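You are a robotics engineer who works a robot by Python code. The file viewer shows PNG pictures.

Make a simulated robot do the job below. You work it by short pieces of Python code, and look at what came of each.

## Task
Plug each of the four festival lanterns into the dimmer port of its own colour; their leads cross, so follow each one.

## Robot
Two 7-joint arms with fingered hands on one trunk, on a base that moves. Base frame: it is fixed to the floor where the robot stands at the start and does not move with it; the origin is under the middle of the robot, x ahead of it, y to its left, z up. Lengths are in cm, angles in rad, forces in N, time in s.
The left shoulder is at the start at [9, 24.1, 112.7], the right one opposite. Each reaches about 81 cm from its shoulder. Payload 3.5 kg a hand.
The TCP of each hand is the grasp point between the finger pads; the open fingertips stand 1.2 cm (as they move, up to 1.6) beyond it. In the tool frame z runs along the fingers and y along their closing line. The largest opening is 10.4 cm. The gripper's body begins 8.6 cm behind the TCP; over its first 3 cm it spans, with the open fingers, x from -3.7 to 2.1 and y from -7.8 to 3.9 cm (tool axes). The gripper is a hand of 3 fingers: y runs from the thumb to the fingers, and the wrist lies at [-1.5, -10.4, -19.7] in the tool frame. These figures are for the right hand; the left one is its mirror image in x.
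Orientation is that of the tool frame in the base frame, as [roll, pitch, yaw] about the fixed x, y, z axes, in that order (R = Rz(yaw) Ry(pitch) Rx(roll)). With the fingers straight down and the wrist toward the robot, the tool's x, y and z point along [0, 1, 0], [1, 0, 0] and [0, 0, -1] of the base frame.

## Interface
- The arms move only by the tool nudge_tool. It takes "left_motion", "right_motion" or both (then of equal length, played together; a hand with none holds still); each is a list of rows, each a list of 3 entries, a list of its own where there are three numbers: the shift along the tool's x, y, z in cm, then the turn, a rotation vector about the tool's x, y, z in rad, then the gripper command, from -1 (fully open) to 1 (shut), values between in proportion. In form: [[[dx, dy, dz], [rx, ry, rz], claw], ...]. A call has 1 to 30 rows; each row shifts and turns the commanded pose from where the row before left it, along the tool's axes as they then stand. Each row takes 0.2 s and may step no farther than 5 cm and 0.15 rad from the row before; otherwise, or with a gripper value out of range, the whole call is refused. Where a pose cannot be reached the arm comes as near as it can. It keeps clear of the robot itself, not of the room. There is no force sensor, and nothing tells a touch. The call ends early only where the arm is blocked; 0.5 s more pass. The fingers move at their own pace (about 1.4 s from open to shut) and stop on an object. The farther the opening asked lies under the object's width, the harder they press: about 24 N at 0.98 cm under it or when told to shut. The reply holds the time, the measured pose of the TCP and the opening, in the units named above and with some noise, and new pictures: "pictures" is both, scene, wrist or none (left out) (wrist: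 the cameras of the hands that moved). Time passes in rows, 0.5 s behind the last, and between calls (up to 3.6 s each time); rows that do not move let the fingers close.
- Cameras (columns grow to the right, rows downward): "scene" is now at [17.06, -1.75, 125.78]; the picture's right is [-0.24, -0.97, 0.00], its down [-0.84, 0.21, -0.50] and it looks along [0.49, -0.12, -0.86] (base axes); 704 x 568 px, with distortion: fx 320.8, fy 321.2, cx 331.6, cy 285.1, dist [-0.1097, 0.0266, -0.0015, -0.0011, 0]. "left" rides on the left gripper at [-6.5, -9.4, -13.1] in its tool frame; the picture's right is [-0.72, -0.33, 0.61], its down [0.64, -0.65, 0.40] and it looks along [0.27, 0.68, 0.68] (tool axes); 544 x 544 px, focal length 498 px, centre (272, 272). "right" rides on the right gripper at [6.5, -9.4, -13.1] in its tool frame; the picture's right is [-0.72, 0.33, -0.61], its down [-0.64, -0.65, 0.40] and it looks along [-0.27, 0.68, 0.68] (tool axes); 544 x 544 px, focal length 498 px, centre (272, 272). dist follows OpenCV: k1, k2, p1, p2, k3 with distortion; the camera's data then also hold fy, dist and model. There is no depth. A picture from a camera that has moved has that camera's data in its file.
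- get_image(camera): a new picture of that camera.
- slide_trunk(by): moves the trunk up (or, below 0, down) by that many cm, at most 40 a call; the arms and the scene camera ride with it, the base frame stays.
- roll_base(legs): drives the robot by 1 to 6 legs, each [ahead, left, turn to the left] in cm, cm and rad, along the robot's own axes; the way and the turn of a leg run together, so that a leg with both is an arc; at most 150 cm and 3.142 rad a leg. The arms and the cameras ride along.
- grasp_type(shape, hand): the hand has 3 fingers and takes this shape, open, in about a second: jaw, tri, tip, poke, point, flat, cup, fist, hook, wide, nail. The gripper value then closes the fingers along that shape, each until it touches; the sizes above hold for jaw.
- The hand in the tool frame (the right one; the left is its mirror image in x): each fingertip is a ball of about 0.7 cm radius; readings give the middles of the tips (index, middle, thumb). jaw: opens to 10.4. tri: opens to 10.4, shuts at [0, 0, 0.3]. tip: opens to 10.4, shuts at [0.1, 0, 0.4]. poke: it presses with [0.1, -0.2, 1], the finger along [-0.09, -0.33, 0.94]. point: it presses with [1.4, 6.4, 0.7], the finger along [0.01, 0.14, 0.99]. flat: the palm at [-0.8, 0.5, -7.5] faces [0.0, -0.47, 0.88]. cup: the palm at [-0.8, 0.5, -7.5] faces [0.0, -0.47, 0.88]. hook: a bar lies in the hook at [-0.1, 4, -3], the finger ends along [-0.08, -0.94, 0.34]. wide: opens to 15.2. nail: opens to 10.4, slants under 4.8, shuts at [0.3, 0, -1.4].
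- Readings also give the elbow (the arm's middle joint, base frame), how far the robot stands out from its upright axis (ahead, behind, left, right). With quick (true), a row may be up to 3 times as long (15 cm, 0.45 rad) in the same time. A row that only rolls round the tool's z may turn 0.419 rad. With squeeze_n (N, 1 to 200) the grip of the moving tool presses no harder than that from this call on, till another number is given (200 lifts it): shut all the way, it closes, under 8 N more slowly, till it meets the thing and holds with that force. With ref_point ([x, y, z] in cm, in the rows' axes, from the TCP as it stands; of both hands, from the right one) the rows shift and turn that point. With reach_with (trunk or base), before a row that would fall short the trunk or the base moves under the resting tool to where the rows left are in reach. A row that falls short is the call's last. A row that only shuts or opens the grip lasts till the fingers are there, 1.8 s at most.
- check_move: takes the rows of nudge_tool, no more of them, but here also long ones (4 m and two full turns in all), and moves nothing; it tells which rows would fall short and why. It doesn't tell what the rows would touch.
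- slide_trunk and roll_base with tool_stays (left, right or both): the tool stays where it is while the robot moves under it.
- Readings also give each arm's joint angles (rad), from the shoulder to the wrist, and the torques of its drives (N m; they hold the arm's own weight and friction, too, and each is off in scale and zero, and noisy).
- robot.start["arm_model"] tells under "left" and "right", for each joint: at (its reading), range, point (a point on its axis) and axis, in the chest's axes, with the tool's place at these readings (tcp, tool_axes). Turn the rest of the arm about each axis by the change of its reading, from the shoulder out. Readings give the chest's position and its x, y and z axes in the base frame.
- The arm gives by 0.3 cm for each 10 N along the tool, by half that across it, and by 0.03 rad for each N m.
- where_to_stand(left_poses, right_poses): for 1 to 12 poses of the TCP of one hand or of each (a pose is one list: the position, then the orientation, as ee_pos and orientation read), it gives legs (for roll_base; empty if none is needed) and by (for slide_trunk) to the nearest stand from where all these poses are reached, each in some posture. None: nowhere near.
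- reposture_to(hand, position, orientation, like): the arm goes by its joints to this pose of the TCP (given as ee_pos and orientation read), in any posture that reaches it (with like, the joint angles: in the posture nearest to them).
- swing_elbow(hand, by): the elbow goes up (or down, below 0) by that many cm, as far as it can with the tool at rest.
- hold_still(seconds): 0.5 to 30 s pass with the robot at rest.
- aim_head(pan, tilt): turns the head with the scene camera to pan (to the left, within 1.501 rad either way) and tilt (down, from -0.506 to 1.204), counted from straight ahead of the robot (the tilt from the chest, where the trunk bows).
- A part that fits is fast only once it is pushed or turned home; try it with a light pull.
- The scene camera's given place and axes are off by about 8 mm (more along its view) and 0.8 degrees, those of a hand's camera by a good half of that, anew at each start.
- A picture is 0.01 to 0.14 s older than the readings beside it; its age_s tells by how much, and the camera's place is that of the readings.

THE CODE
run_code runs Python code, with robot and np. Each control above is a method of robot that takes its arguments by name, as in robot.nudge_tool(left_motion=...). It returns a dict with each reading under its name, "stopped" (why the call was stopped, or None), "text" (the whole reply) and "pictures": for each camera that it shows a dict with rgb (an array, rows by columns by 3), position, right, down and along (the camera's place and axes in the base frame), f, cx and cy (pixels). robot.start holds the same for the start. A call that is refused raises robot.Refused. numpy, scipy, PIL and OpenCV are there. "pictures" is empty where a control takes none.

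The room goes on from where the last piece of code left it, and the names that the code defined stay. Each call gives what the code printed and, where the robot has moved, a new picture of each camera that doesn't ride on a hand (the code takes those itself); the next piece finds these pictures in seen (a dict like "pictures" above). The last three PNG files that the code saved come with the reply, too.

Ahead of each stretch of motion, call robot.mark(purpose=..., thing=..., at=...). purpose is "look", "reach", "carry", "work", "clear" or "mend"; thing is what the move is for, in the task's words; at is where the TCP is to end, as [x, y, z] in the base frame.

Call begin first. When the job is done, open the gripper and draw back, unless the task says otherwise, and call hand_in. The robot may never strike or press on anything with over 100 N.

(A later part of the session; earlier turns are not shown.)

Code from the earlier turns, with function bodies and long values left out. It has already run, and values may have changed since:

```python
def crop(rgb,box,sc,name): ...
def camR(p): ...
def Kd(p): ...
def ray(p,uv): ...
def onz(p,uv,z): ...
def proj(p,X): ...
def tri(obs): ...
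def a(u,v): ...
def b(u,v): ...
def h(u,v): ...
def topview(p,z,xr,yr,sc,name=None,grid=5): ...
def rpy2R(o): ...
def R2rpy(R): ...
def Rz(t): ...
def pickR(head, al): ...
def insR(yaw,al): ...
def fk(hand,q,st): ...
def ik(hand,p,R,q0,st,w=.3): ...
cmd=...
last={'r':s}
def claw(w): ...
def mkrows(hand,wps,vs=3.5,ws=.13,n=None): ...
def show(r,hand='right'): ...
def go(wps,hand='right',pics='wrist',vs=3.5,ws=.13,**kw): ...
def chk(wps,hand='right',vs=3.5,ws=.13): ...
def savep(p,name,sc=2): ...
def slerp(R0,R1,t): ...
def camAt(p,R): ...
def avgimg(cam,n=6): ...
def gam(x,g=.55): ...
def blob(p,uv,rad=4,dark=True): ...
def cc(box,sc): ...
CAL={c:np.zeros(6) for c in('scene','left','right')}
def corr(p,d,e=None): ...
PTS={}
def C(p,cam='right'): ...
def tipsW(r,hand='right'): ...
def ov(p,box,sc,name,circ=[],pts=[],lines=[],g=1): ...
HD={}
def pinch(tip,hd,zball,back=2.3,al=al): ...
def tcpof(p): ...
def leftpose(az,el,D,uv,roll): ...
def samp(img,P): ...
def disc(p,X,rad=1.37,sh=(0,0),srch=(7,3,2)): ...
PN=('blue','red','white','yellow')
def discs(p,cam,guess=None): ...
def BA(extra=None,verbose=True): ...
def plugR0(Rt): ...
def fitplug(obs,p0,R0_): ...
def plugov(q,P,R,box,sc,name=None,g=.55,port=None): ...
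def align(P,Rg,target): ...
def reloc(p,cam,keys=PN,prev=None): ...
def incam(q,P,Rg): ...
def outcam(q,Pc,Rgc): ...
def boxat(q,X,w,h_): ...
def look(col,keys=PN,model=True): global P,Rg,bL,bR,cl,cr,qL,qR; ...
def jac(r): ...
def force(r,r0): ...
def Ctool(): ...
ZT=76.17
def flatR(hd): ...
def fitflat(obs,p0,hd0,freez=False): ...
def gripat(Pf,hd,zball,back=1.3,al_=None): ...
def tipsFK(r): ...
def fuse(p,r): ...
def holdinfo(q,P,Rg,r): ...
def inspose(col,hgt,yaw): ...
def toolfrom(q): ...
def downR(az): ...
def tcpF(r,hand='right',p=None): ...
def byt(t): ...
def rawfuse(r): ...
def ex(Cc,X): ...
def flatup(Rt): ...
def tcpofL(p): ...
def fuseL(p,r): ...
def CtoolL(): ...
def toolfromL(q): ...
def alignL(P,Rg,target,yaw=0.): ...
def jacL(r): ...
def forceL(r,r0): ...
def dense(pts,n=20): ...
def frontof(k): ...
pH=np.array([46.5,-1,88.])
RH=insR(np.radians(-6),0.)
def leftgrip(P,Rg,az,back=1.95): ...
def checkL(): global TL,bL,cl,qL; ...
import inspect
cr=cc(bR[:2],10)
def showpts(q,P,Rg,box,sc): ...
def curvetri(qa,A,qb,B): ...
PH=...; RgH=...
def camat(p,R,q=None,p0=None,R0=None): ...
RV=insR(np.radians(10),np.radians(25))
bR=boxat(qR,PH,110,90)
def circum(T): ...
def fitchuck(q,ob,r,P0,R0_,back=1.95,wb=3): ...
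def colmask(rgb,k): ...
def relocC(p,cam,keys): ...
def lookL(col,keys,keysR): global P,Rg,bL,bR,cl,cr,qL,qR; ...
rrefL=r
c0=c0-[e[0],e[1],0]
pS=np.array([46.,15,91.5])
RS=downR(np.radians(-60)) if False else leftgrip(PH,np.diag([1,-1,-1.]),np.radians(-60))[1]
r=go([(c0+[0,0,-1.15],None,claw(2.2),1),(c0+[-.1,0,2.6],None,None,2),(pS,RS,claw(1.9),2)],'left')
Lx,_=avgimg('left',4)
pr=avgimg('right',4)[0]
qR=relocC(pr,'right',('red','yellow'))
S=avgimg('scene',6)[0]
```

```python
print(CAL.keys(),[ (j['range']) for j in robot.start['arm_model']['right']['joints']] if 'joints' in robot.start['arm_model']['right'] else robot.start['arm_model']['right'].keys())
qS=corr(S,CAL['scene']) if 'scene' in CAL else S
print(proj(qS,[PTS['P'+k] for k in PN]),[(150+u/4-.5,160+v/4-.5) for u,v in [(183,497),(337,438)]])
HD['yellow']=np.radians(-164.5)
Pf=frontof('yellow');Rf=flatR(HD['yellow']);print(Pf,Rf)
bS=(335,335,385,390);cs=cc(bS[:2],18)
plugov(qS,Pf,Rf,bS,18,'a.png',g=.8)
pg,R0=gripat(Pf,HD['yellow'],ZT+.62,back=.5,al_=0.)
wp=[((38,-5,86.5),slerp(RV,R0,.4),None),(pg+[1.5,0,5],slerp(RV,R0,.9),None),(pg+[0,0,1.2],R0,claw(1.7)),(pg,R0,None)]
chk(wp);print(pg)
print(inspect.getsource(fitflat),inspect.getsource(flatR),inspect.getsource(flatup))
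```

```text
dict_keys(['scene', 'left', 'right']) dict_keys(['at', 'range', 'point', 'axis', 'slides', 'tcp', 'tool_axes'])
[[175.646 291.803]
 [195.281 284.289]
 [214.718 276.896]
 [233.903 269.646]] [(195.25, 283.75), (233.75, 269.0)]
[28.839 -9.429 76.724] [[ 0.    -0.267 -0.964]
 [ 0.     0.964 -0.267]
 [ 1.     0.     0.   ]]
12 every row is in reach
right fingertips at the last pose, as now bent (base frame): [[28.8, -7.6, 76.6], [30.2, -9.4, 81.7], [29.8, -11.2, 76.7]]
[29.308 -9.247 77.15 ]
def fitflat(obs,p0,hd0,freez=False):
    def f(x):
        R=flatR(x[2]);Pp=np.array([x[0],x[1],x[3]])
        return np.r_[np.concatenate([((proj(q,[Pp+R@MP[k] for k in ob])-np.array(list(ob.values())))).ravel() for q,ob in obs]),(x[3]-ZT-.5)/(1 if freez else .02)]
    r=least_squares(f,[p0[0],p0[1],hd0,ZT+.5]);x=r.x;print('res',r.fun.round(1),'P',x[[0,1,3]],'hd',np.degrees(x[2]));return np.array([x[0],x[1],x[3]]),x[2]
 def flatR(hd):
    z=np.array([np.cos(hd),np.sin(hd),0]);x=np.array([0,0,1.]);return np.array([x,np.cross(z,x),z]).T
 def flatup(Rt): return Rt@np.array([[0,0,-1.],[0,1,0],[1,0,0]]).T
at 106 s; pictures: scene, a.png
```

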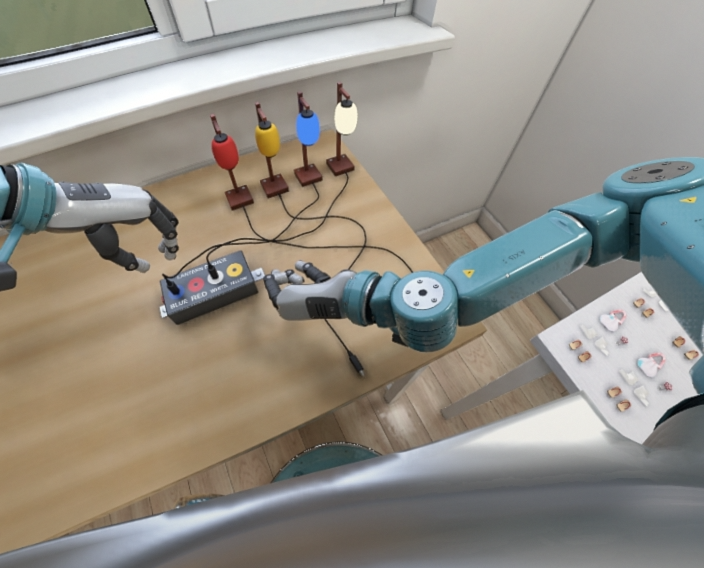

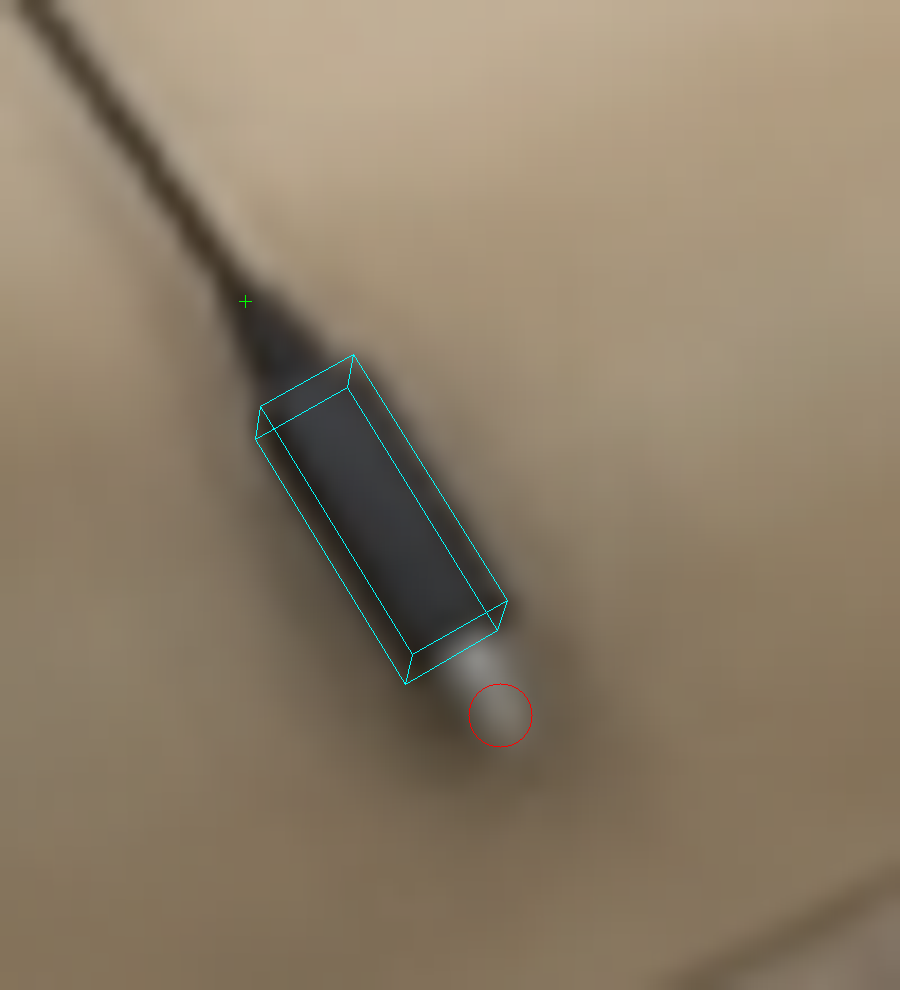

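```python
robot.mark(purpose='reach',thing='yellow lantern plug',at=list(pg))
r=go(wp[:3],'right')
def lookpick(k):
    global qR,bR,cr
    qR=fuse(avgimg('right',4)[0],last['r']);Pf=frontof(k);Rf=flatR(HD[k])
    bR=boxat(qR,Pf-1.2*Rf[:,2],170,150);cr=cc(bR[:2],6)
    plugov(qR,Pf,Rf,bR,6,'a.png');showpts(qR,Pf,Rf,bR,6);savep(qR,'right.png')
lookpick('yellow')
```

```text
t 108.5 stopped None pos [29.07 -9.39 78.2 ] err [-0.238 -0.143 -0.15 ] rot err [0.    0.001 0.002]
 w 1.49 tips [[0.02, 1.46, 0.41], [-0.86, -0.25, -4.74], [-0.04, -1.62, 0.3]] elbow [32.91, -42.56, 112.71] chest [7.06, -0.05, 113.09]
 q [1.855, 0.737, -2.29, 2.302, 1.414, -0.424, -0.4] tau [10.05, 0.42, 4.15, 2.19, 0.08, 0.47, 0.26]
tip [229. 238.]; ball [266. 266.]; FL [437. 252.]; FR [375. 386.]; FLb [348. 296.]; FRb [285. 426.]; RL [747. 494.]; RR [699. 632.]; RLb [651. 527.]; RRb [601. 661.]; relief [792. 668.];
at 108 s; pictures: scene, a.png, right.png
```

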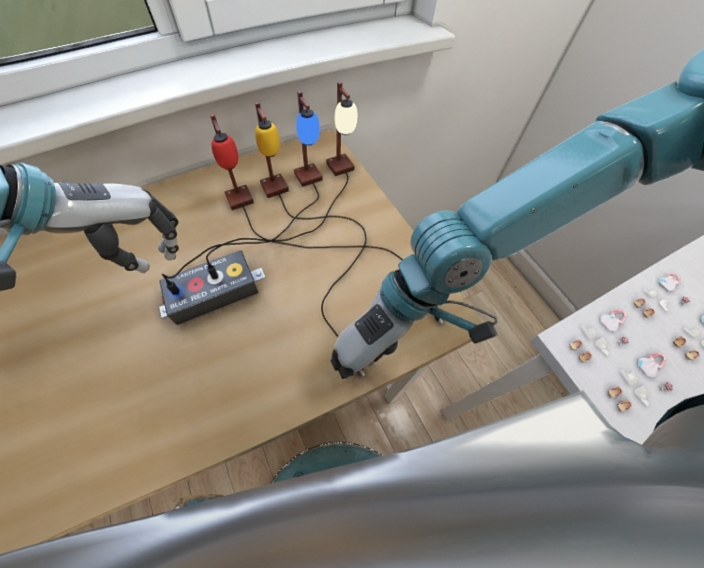

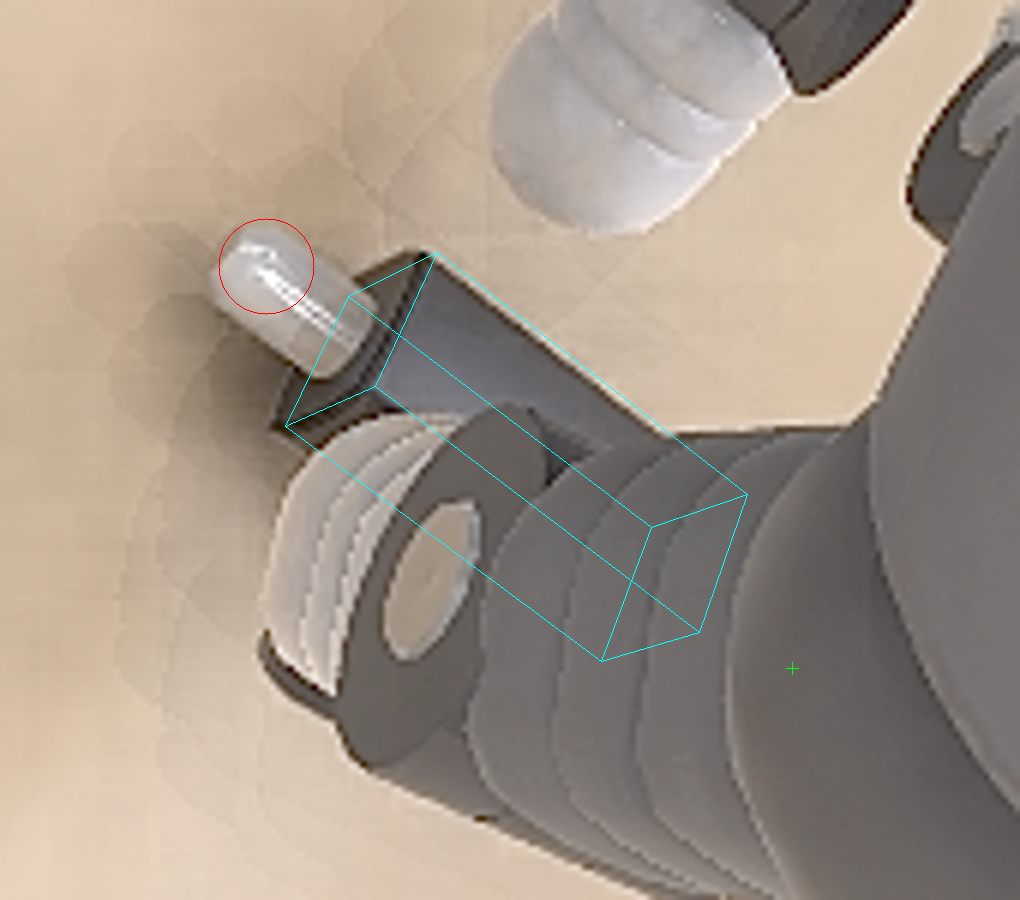

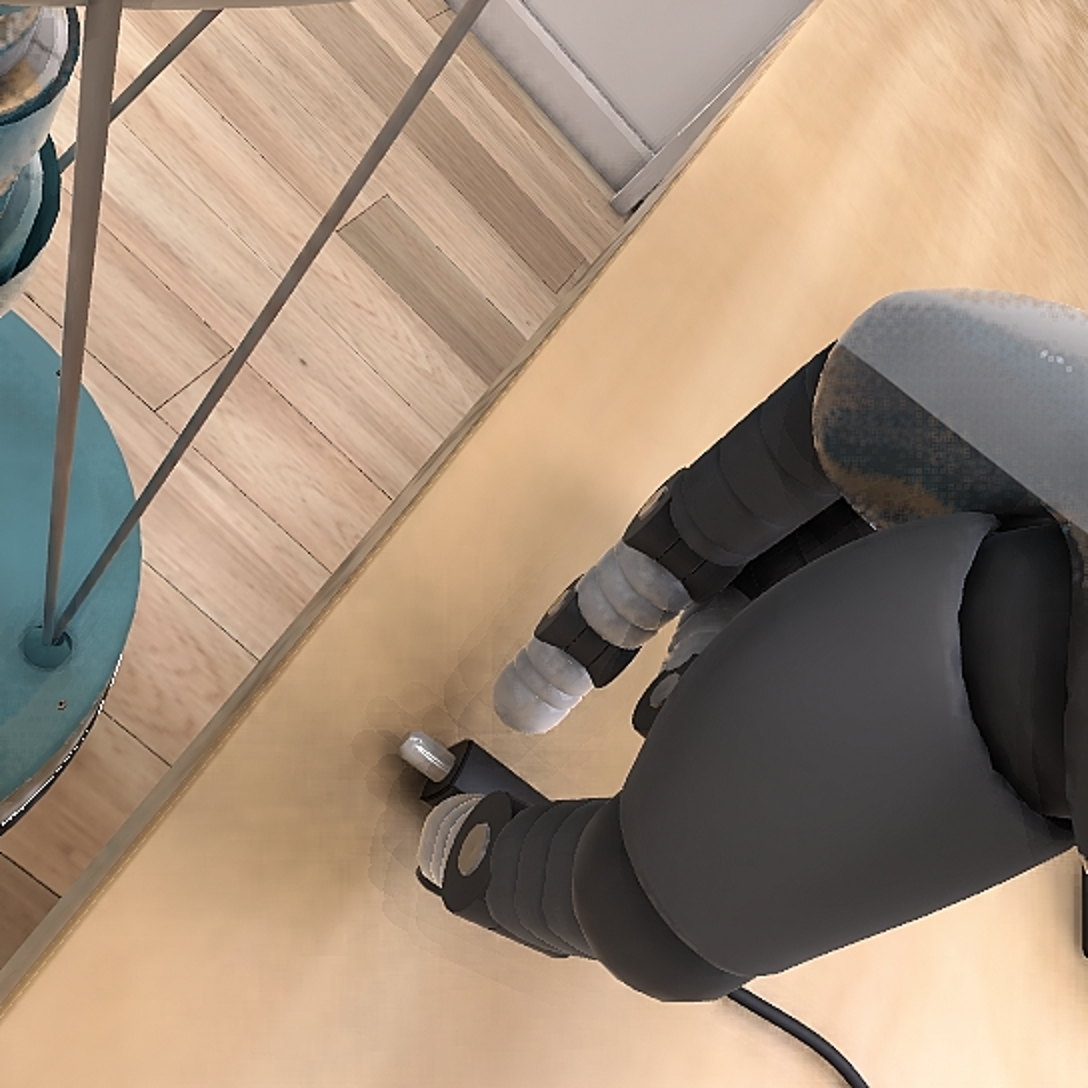

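```python
Pf,hd=fitflat([(qR,{'ball':cr(258,270),'FL':cr(422,250),'FR':cr(363,388),'FRb':cr(272,426)})],frontof('yellow'),HD['yellow'])
tf=tcpof(qR)[0] if False else None
rr=dict(r);rr['chest position']=[7.05,.05,113.1]
print(fk('right',r['right_joint angles'],rr)[0]-cmd['right'][0],tcpof(avgimg('right',6)[0])[0]-cmd['right'][0])
```

```text
res [-0.8 -0.3  0.3  0.3  0.1 -0.2  0.4  0.1 -0. ] P [28.801 -9.457 76.67 ] hd -163.70414739090776
[-0.118 -0.074 -0.088] [-0.141 -0.045 -0.095]
at 108 s; pictures: none, as the robot has not moved
```

```python
pg,R0=gripat(Pf,hd,ZT+.62,back=.5,al_=0.);pg=pg+[.1,.05,.04]
r=go([(pg,R0,None,2),(None,None,1.,1),(None,None,1.,2)],'right',squeeze_n=8)
robot.mark(purpose='carry',thing='yellow lantern plug to the left hand',at=list(pH))
r=go([(pg+[.5,0,2],None,None,2)],'right')
qR=fuse(avgimg('right',4)[0],r);bR=(200,335,310,425);cr=cc(bR[:2],10)
Pp=Pf+[.5,0,2];plugov(qR,Pp,flatR(hd),bR,10,'a.png');showpts(qR,Pp,flatR(hd),bR,10)
wp=[([38,-8,82.5],slerp(R0,RH,.2),None),([43,-5,86],slerp(R0,RH,.55),None),(pH,RH,None)];chk(wp)
```

```text
t 110.3 stopped None pos [29.24 -9.2  77.41] err [-0.127  0.018  0.22 ] rot err [ 0.008  0.    -0.004]
 w 0.42 tips [[0.05, 1.02, 0.51], [-0.68, -0.28, -5.14], [-0.05, -1.13, 0.26]] elbow [32.65, -42.81, 111.17] chest [7.04, -0.04, 113.06]
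 q [1.784, 0.75, -2.241, 2.274, 1.41, -0.452, -0.438] tau [8.86, 0.68, 2.58, 0.86, -0.14, -0.36, 0.16]
t 111.1 stopped None pos [29.75 -9.4  78.87] err [-0.117 -0.182 -0.32 ] rot err [ 0.001 -0.002 -0.005]
 w 0.27 tips [[0.05, 1.02, 0.51], [-0.77, -0.31, -5.72], [-0.05, -1.13, 0.26]] elbow [32.14, -43.83, 111.53] chest [7.07, -0.07, 113.1]
 q [1.775, 0.794, -2.154, 2.295, 1.477, -0.538, -0.482] tau [9.96, 0.43, 4.42, 2.07, 0.29, 0.49, 0.21]
tip [172. 205.]; ball [236. 254.]; FL [533. 230.]; FR [432. 460.]; FLb [373. 309.]; FRb [269. 533.]; RL [1067.  654.]; RR [991. 891.]; RLb [894. 715.]; RRb [814. 945.]; relief [1144.  957.]; 
14 every row is in reach
right fingertips at the last pose, as now bent (base frame): [[47.0, -0.1, 87.8], [40.7, -0.8, 88.7], [46.6, -2.2, 87.9]]
at 111 s; pictures: scene, a.png
```

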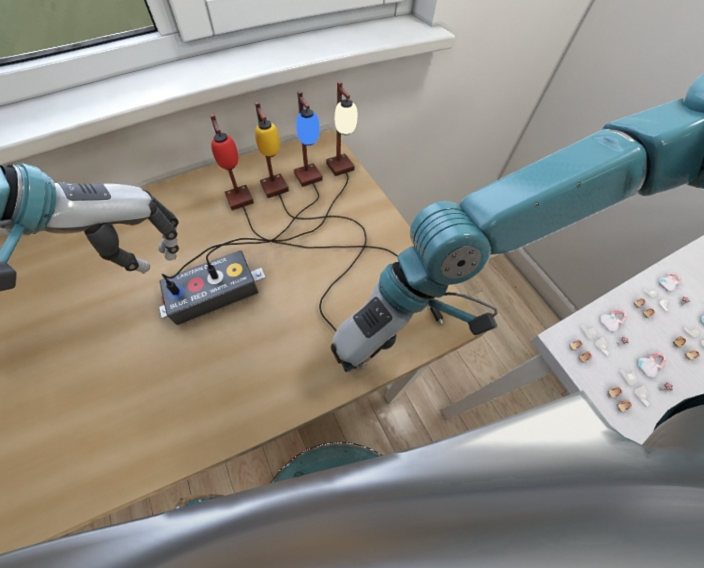

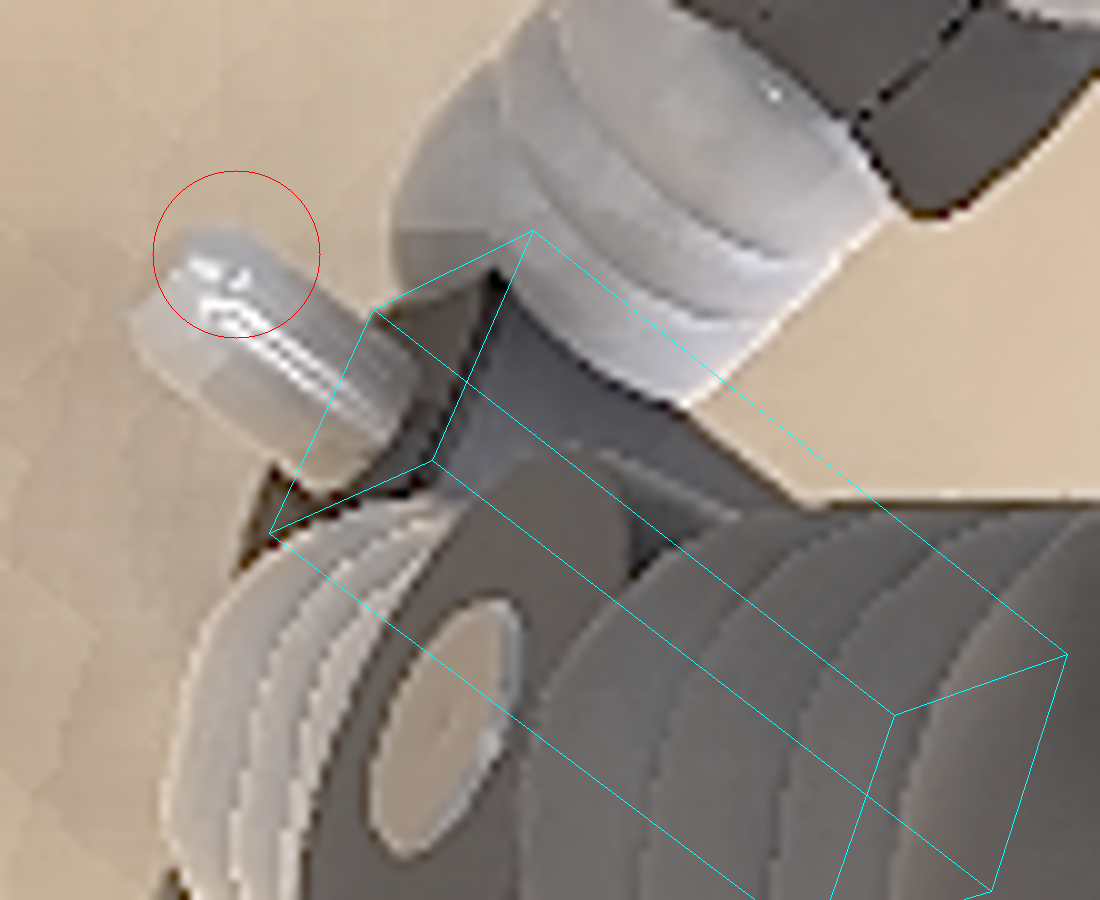

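```python
r=go(wp,'right');rH=r
qR=fuse(avgimg('right',6)[0],r);plugov(qR,PH,RgH,bR,10,'a.png');savep(qR,'right.png')
Lx,_=avgimg('left',4);qL=reloc(Lx,'left',('red','yellow'));savep(qL,'left.png')
```

```text
t 114.4 stopped None pos [46.39 -1.09 87.89] err [-0.11 -0.09 -0.11] rot err [ 0.    -0.002 -0.002]
 w 0.31 tips [[0.05, 1.02, 0.51], [-0.79, -0.19, -5.79], [0.07, -1.14, 0.31]] elbow [30.83, -36.23, 95.75] chest [7.04, -0.07, 113.12]
 q [1.147, 0.501, -1.915, 2.175, -0.867, -1.304, 0.159] tau [9.17, 0.63, 4.25, 3.3, -0.91, -0.01, 0.23]
left reloc [ 0.048  0.018 -0.042] {'red': np.float64(1.0), 'yellow': np.float64(1.0)} [ 0.1  0.1 -0.1 -0.1]
at 114 s; pictures: scene, a.png, right.png, left.png
```

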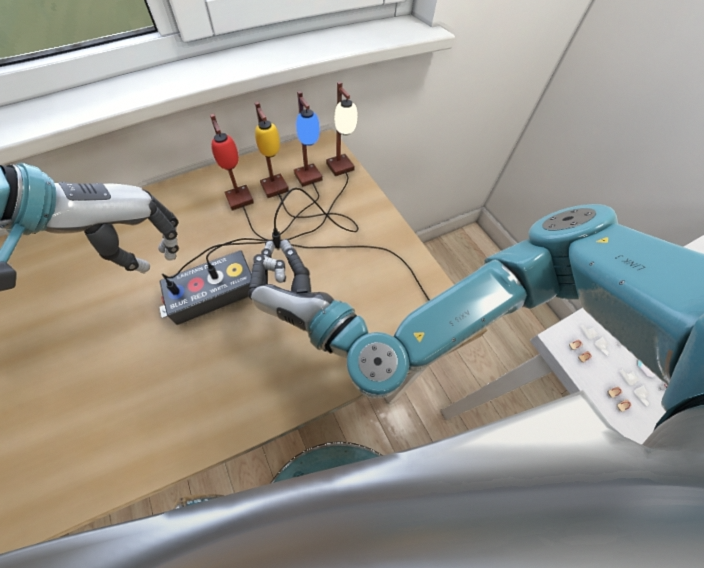

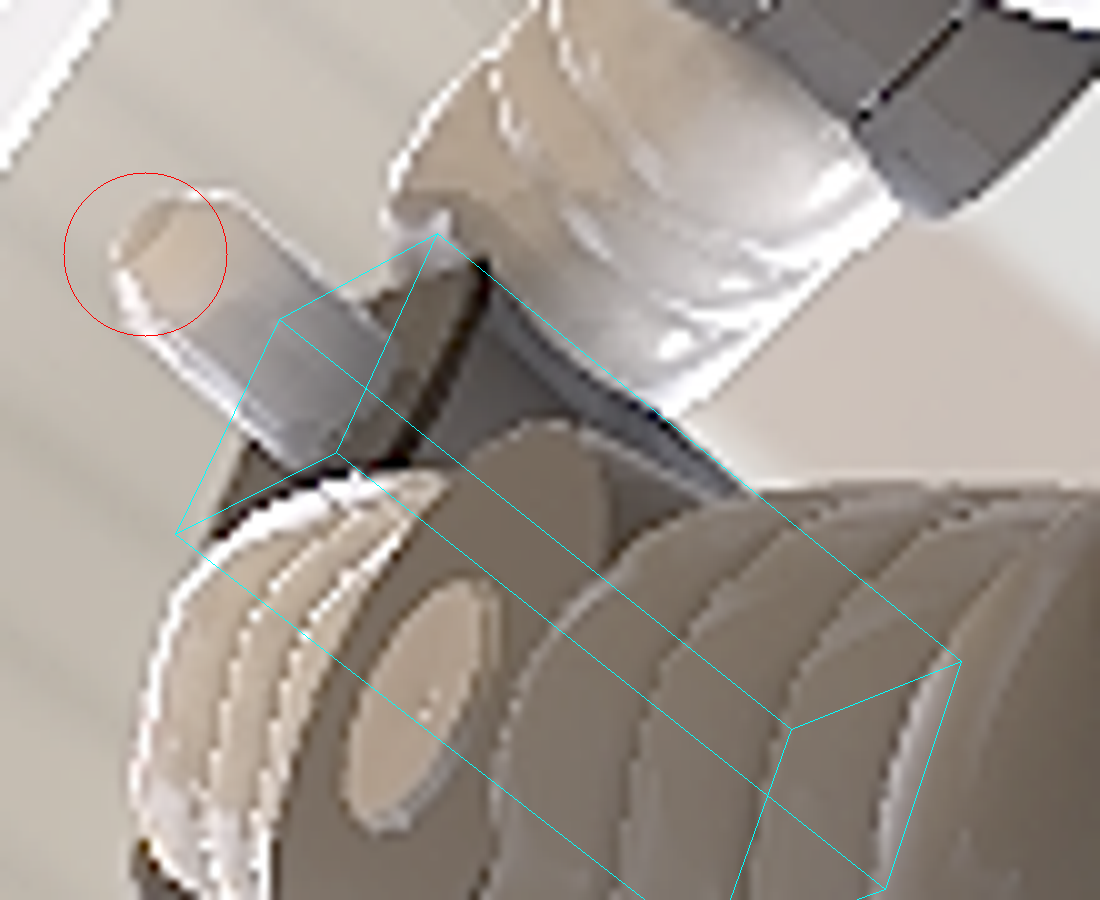

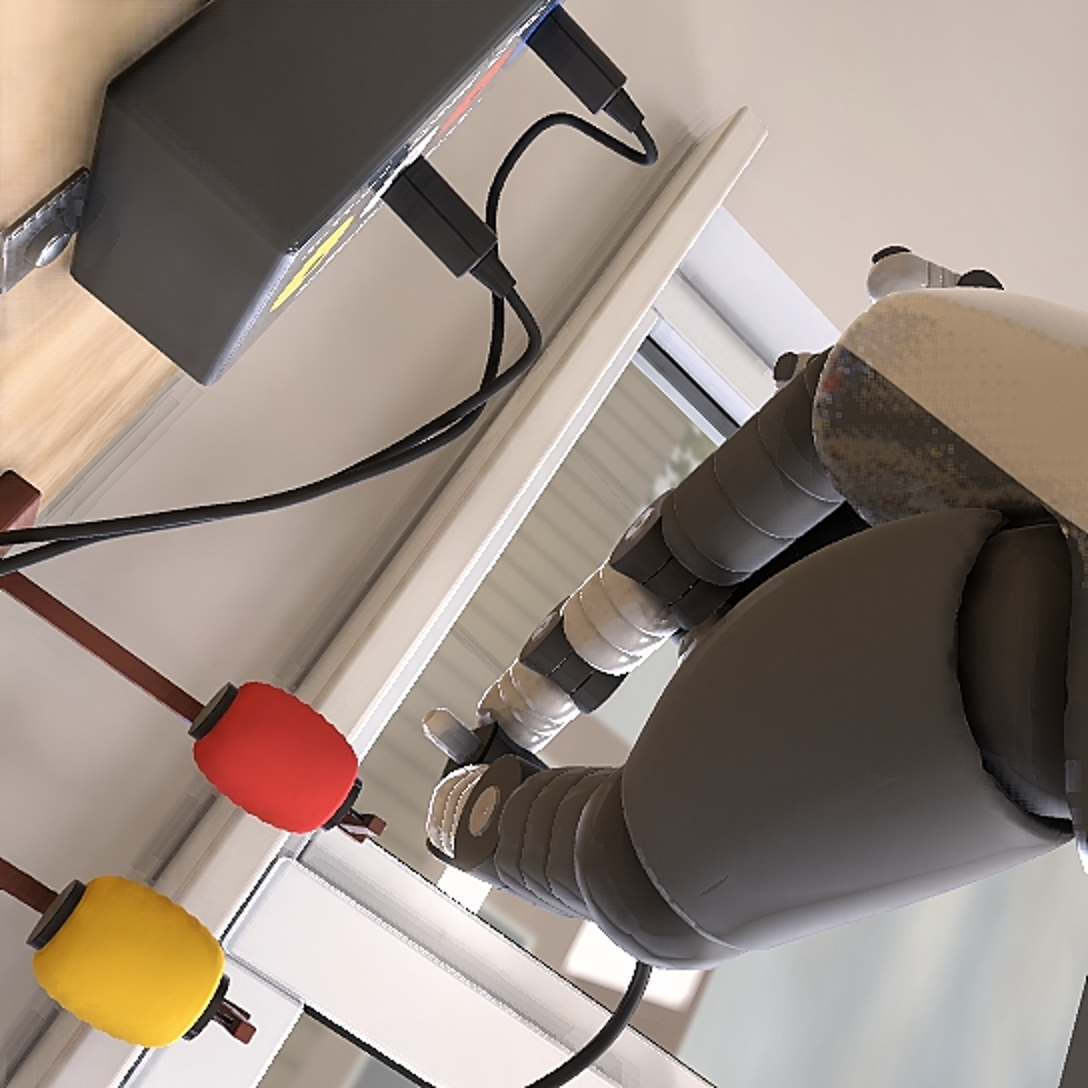

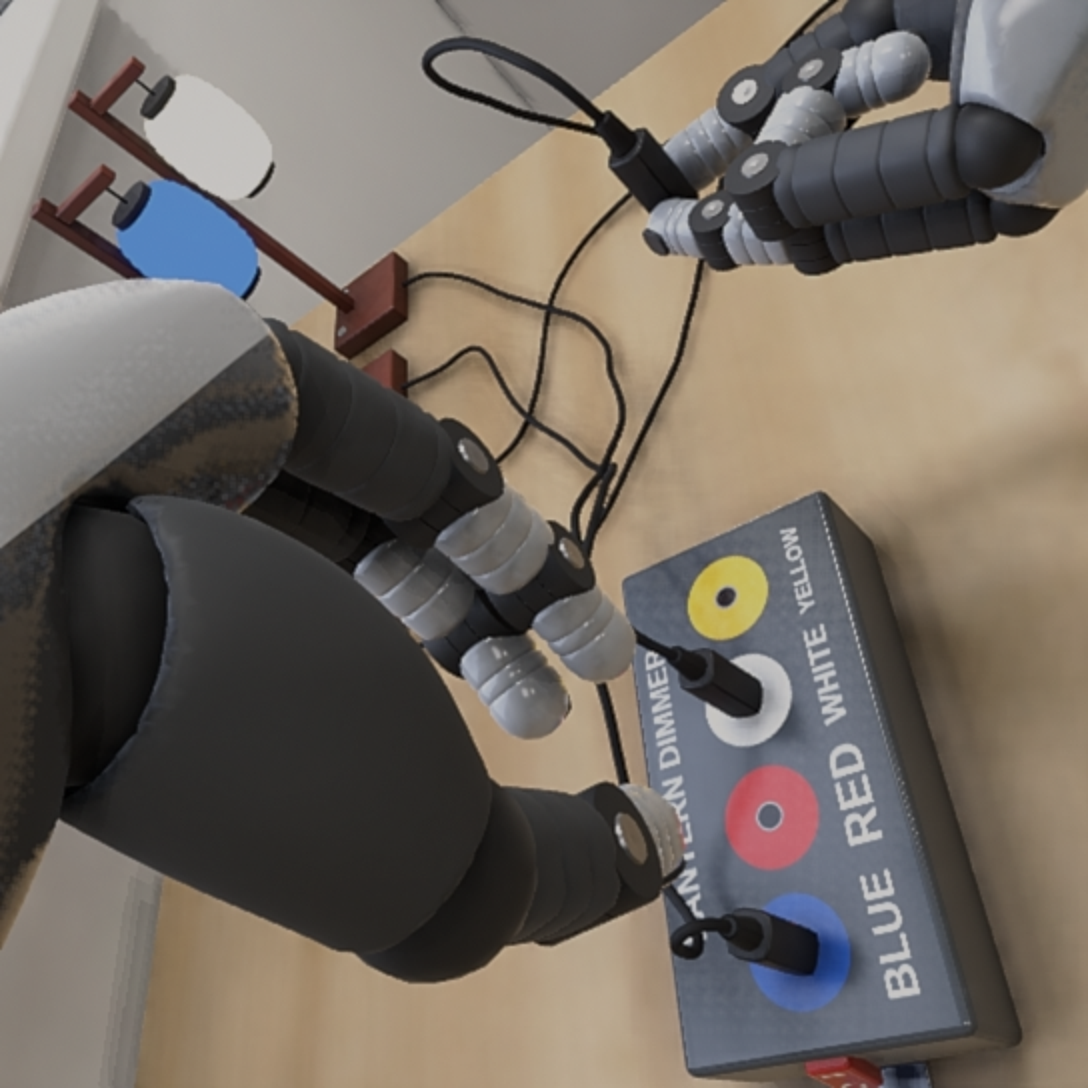

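```python
S=avgimg('scene',6)[0];qS=corr(S,CAL['scene']);crop(gam(S['rgb'],.8),(255,175,375,265),9,'s.png')
bL=boxat(qL,PH+[0,0,2],90,80);cl=cc(bL[:2],12);plugov(qL,PH,RgH,bL,12,'b.png',g=.5);showpts(qL,PH,RgH,bL,12);showpts(qR,PH,RgH,bR,10)
```

```text
tip [899. 915.]; ball [869. 879.]; FL [860. 831.]; FR [891. 670.]; FLb [686. 891.]; FRb [719. 732.]; RL [557. 460.]; RR [594. 294.]; RLb [379. 532.]; RRb [418. 369.]; relief [354. 253.]; 
tip [ 82. 204.]; ball [145. 254.]; FL [437. 233.]; FR [336. 452.]; FLb [279. 319.]; FRb [175. 534.]; RL [961. 661.]; RR [885. 889.]; RLb [791. 729.]; RRb [711. 952.]; relief [1037.  966.];
at 114 s; pictures: s.png, b.png
```

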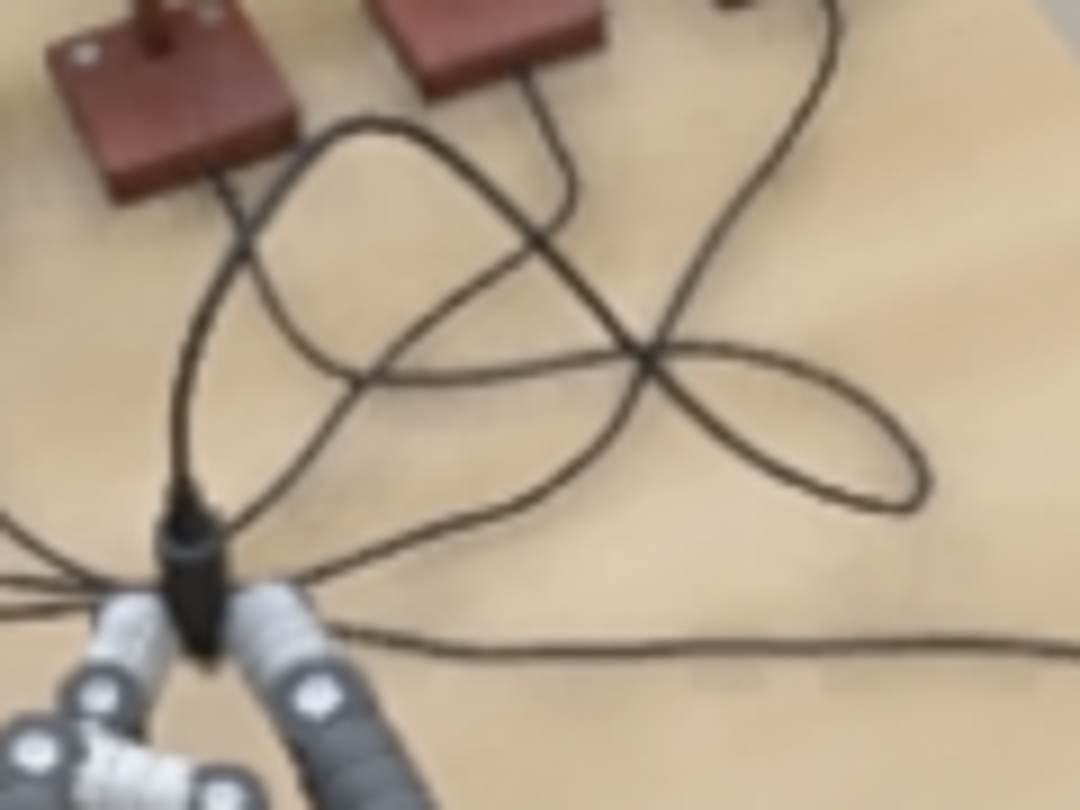

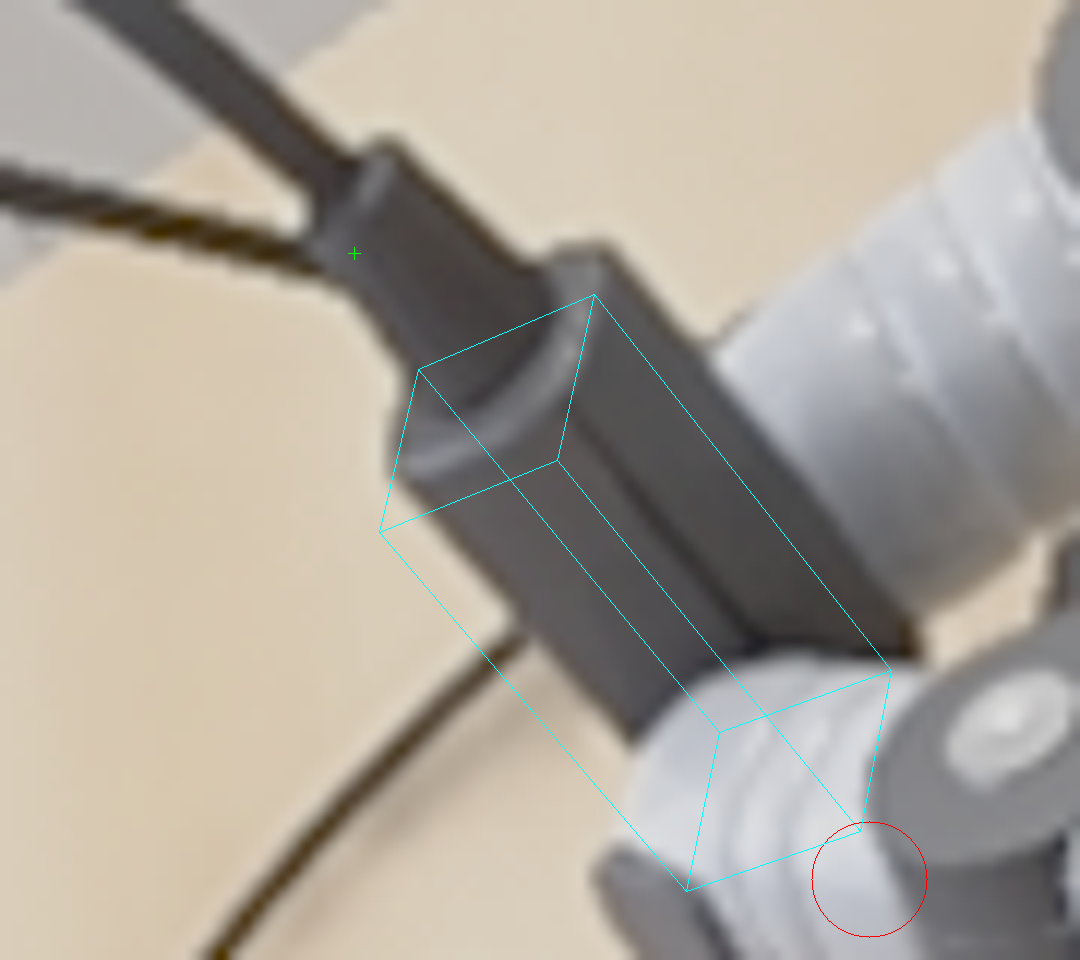

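```python
cs=cc((255,175),9)
PH,RgH=fitplug([(qR,{'ball':cr(198,275),'FL':cr(485,258),'FR':cr(385,478),'FRb':cr(205,548)}),(qL,{'RR':cl(605,245),'RL':cl(565,410),'RLb':cl(390,478),'relief':cl(345,195),'FR':cl(920,630)})],PH,RgH)
print(PH,RgH)
LL=[h(*x) for x in [(600,118),(560,85),(510,55),(465,42),(435,50),(426,66),(440,85),(480,102),(530,116),(597,131)]]
Y=curvetri(qS,[cs(*x) for x in [(180,470),(180,400),(205,315),(245,240),(300,165),(370,123),(440,150),(535,240),(650,365)]],qL,LL)
```

```text
res [-0.4 -0.7  0.2  0.2 -0.1 -0.2  0.3  0.5 -0.1 -0.2 -0.5 -0.4 -0.2  0.4  0.9  0.4 -0.1 -0.3]
[47.027 -1.194 87.401] [[-0.985  0.165 -0.04 ]
 [ 0.163  0.985  0.054]
 [ 0.048  0.047 -0.998]]
[47.293 -1.484 91.288] 0.0 7
[47.688 -1.713 92.401] 0.01 35
[49.63  -2.354 92.086] 0.01 223
[49.534 -3.174 93.582] 0.0 85
[51.768 -4.316 92.78 ] 0.0 170
[52.537 -5.585 92.648] 0.02 149
[52.111 -6.615 92.223] 0.01 104
[51.647 -7.995 90.302] 0.01 61
[51.868 -9.965 86.517] 0.01 16
at 114 s; pictures: none, as the robot has not moved
```

```python
print(robot.start['arm_model']['left']['range'])
for az in (5,12,20):
    pLg,RLg=leftgrip(PH,RgH,np.radians(az))
    wp=[(pLg+RLg[:,0]*4+[0,0,2.2],RLg,None),(pLg+RLg[:,0]*1.2+[0,0,.9],None,None,2),(pLg+[0,0,.2],None,None,1)]
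    chk(wp,'left')
```

```text
[[-1.15192, 2.96706], [-0.40143, 2.56563], [-2.56563, 2.56563], [0.03491, 2.51327], [-2.86234, 2.86234], [-2.00713, 2.00713], [-3.00197, 3.00197]]
12 every row is in reach
left fingertips at the last pose, as now bent (base frame): [[48.8, -2.0, 89.5], [48.6, -0.3, 89.6], [45.2, -1.5, 89.8]]
13 every row is in reach
left fingertips at the last pose, as now bent (base frame): [[48.8, -1.8, 89.5], [48.5, -0.2, 89.6], [45.2, -1.7, 89.8]]
14 every row is in reach
left fingertips at the last pose, as now bent (base frame): [[48.9, -1.6, 89.5], [48.3, 0.0, 89.6], [45.3, -1.9, 89.7]]
at 114 s; pictures: scene
```

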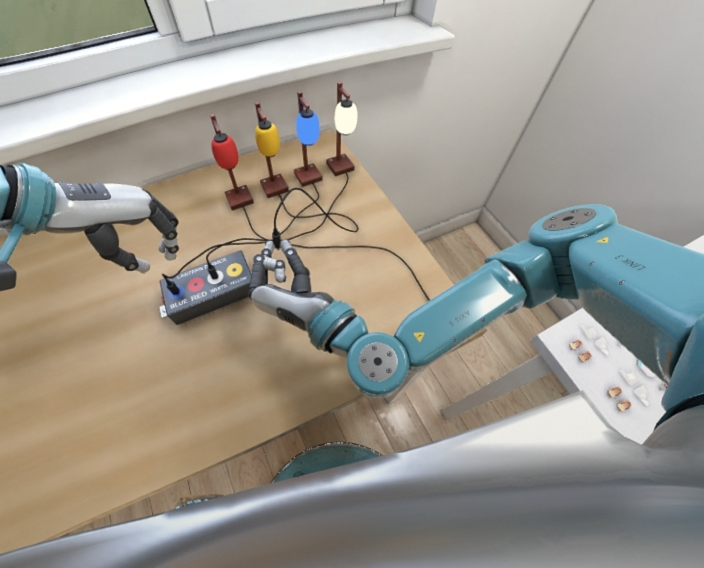

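```python
pLg,RLg=leftgrip(PH,RgH,np.radians(12))
robot.mark(purpose='reach',thing='yellow lantern plug',at=list(pLg))
r=go([(pLg+RLg[:,0]*4+[0,0,2.2],RLg,None),(pLg+RLg[:,0]*1.0+[0,0,.9],None,None,2)],'left')
checkL();savep(avgimg('right',3)[0],'right.png')
```

```text
t 117.3 stopped None pos [46.81 -0.46 90.83] err [-0.002 -0.099  0.19 ] rot err [0.001 0.003 0.003]
 w 1.94 tips [[-0.9, 1.69, 0.4], [0.78, 1.67, 0.43], [0.06, -1.78, 0.26]] elbow [39.27, 25.5, 109.22] chest [7.08, -0.04, 113.07]
 q [1.646, 0.145, -1.513, 1.892, 0.892, -1.899, 1.812] tau [11.01, -0.47, 5.73, 0.62, -0.52, -0.17, 0.03]
[[46.82  -0.515 90.884]
 [46.81  -0.46  90.83 ]
 [46.867 -0.476 90.886]
 [46.812 -0.361 90.64 ]]
[[48.648 -0.956 90.303]
 [48.28   0.681 90.379]
 [45.064 -0.753 90.609]]
at 117 s; pictures: scene, a.png, left.png, right.png
```

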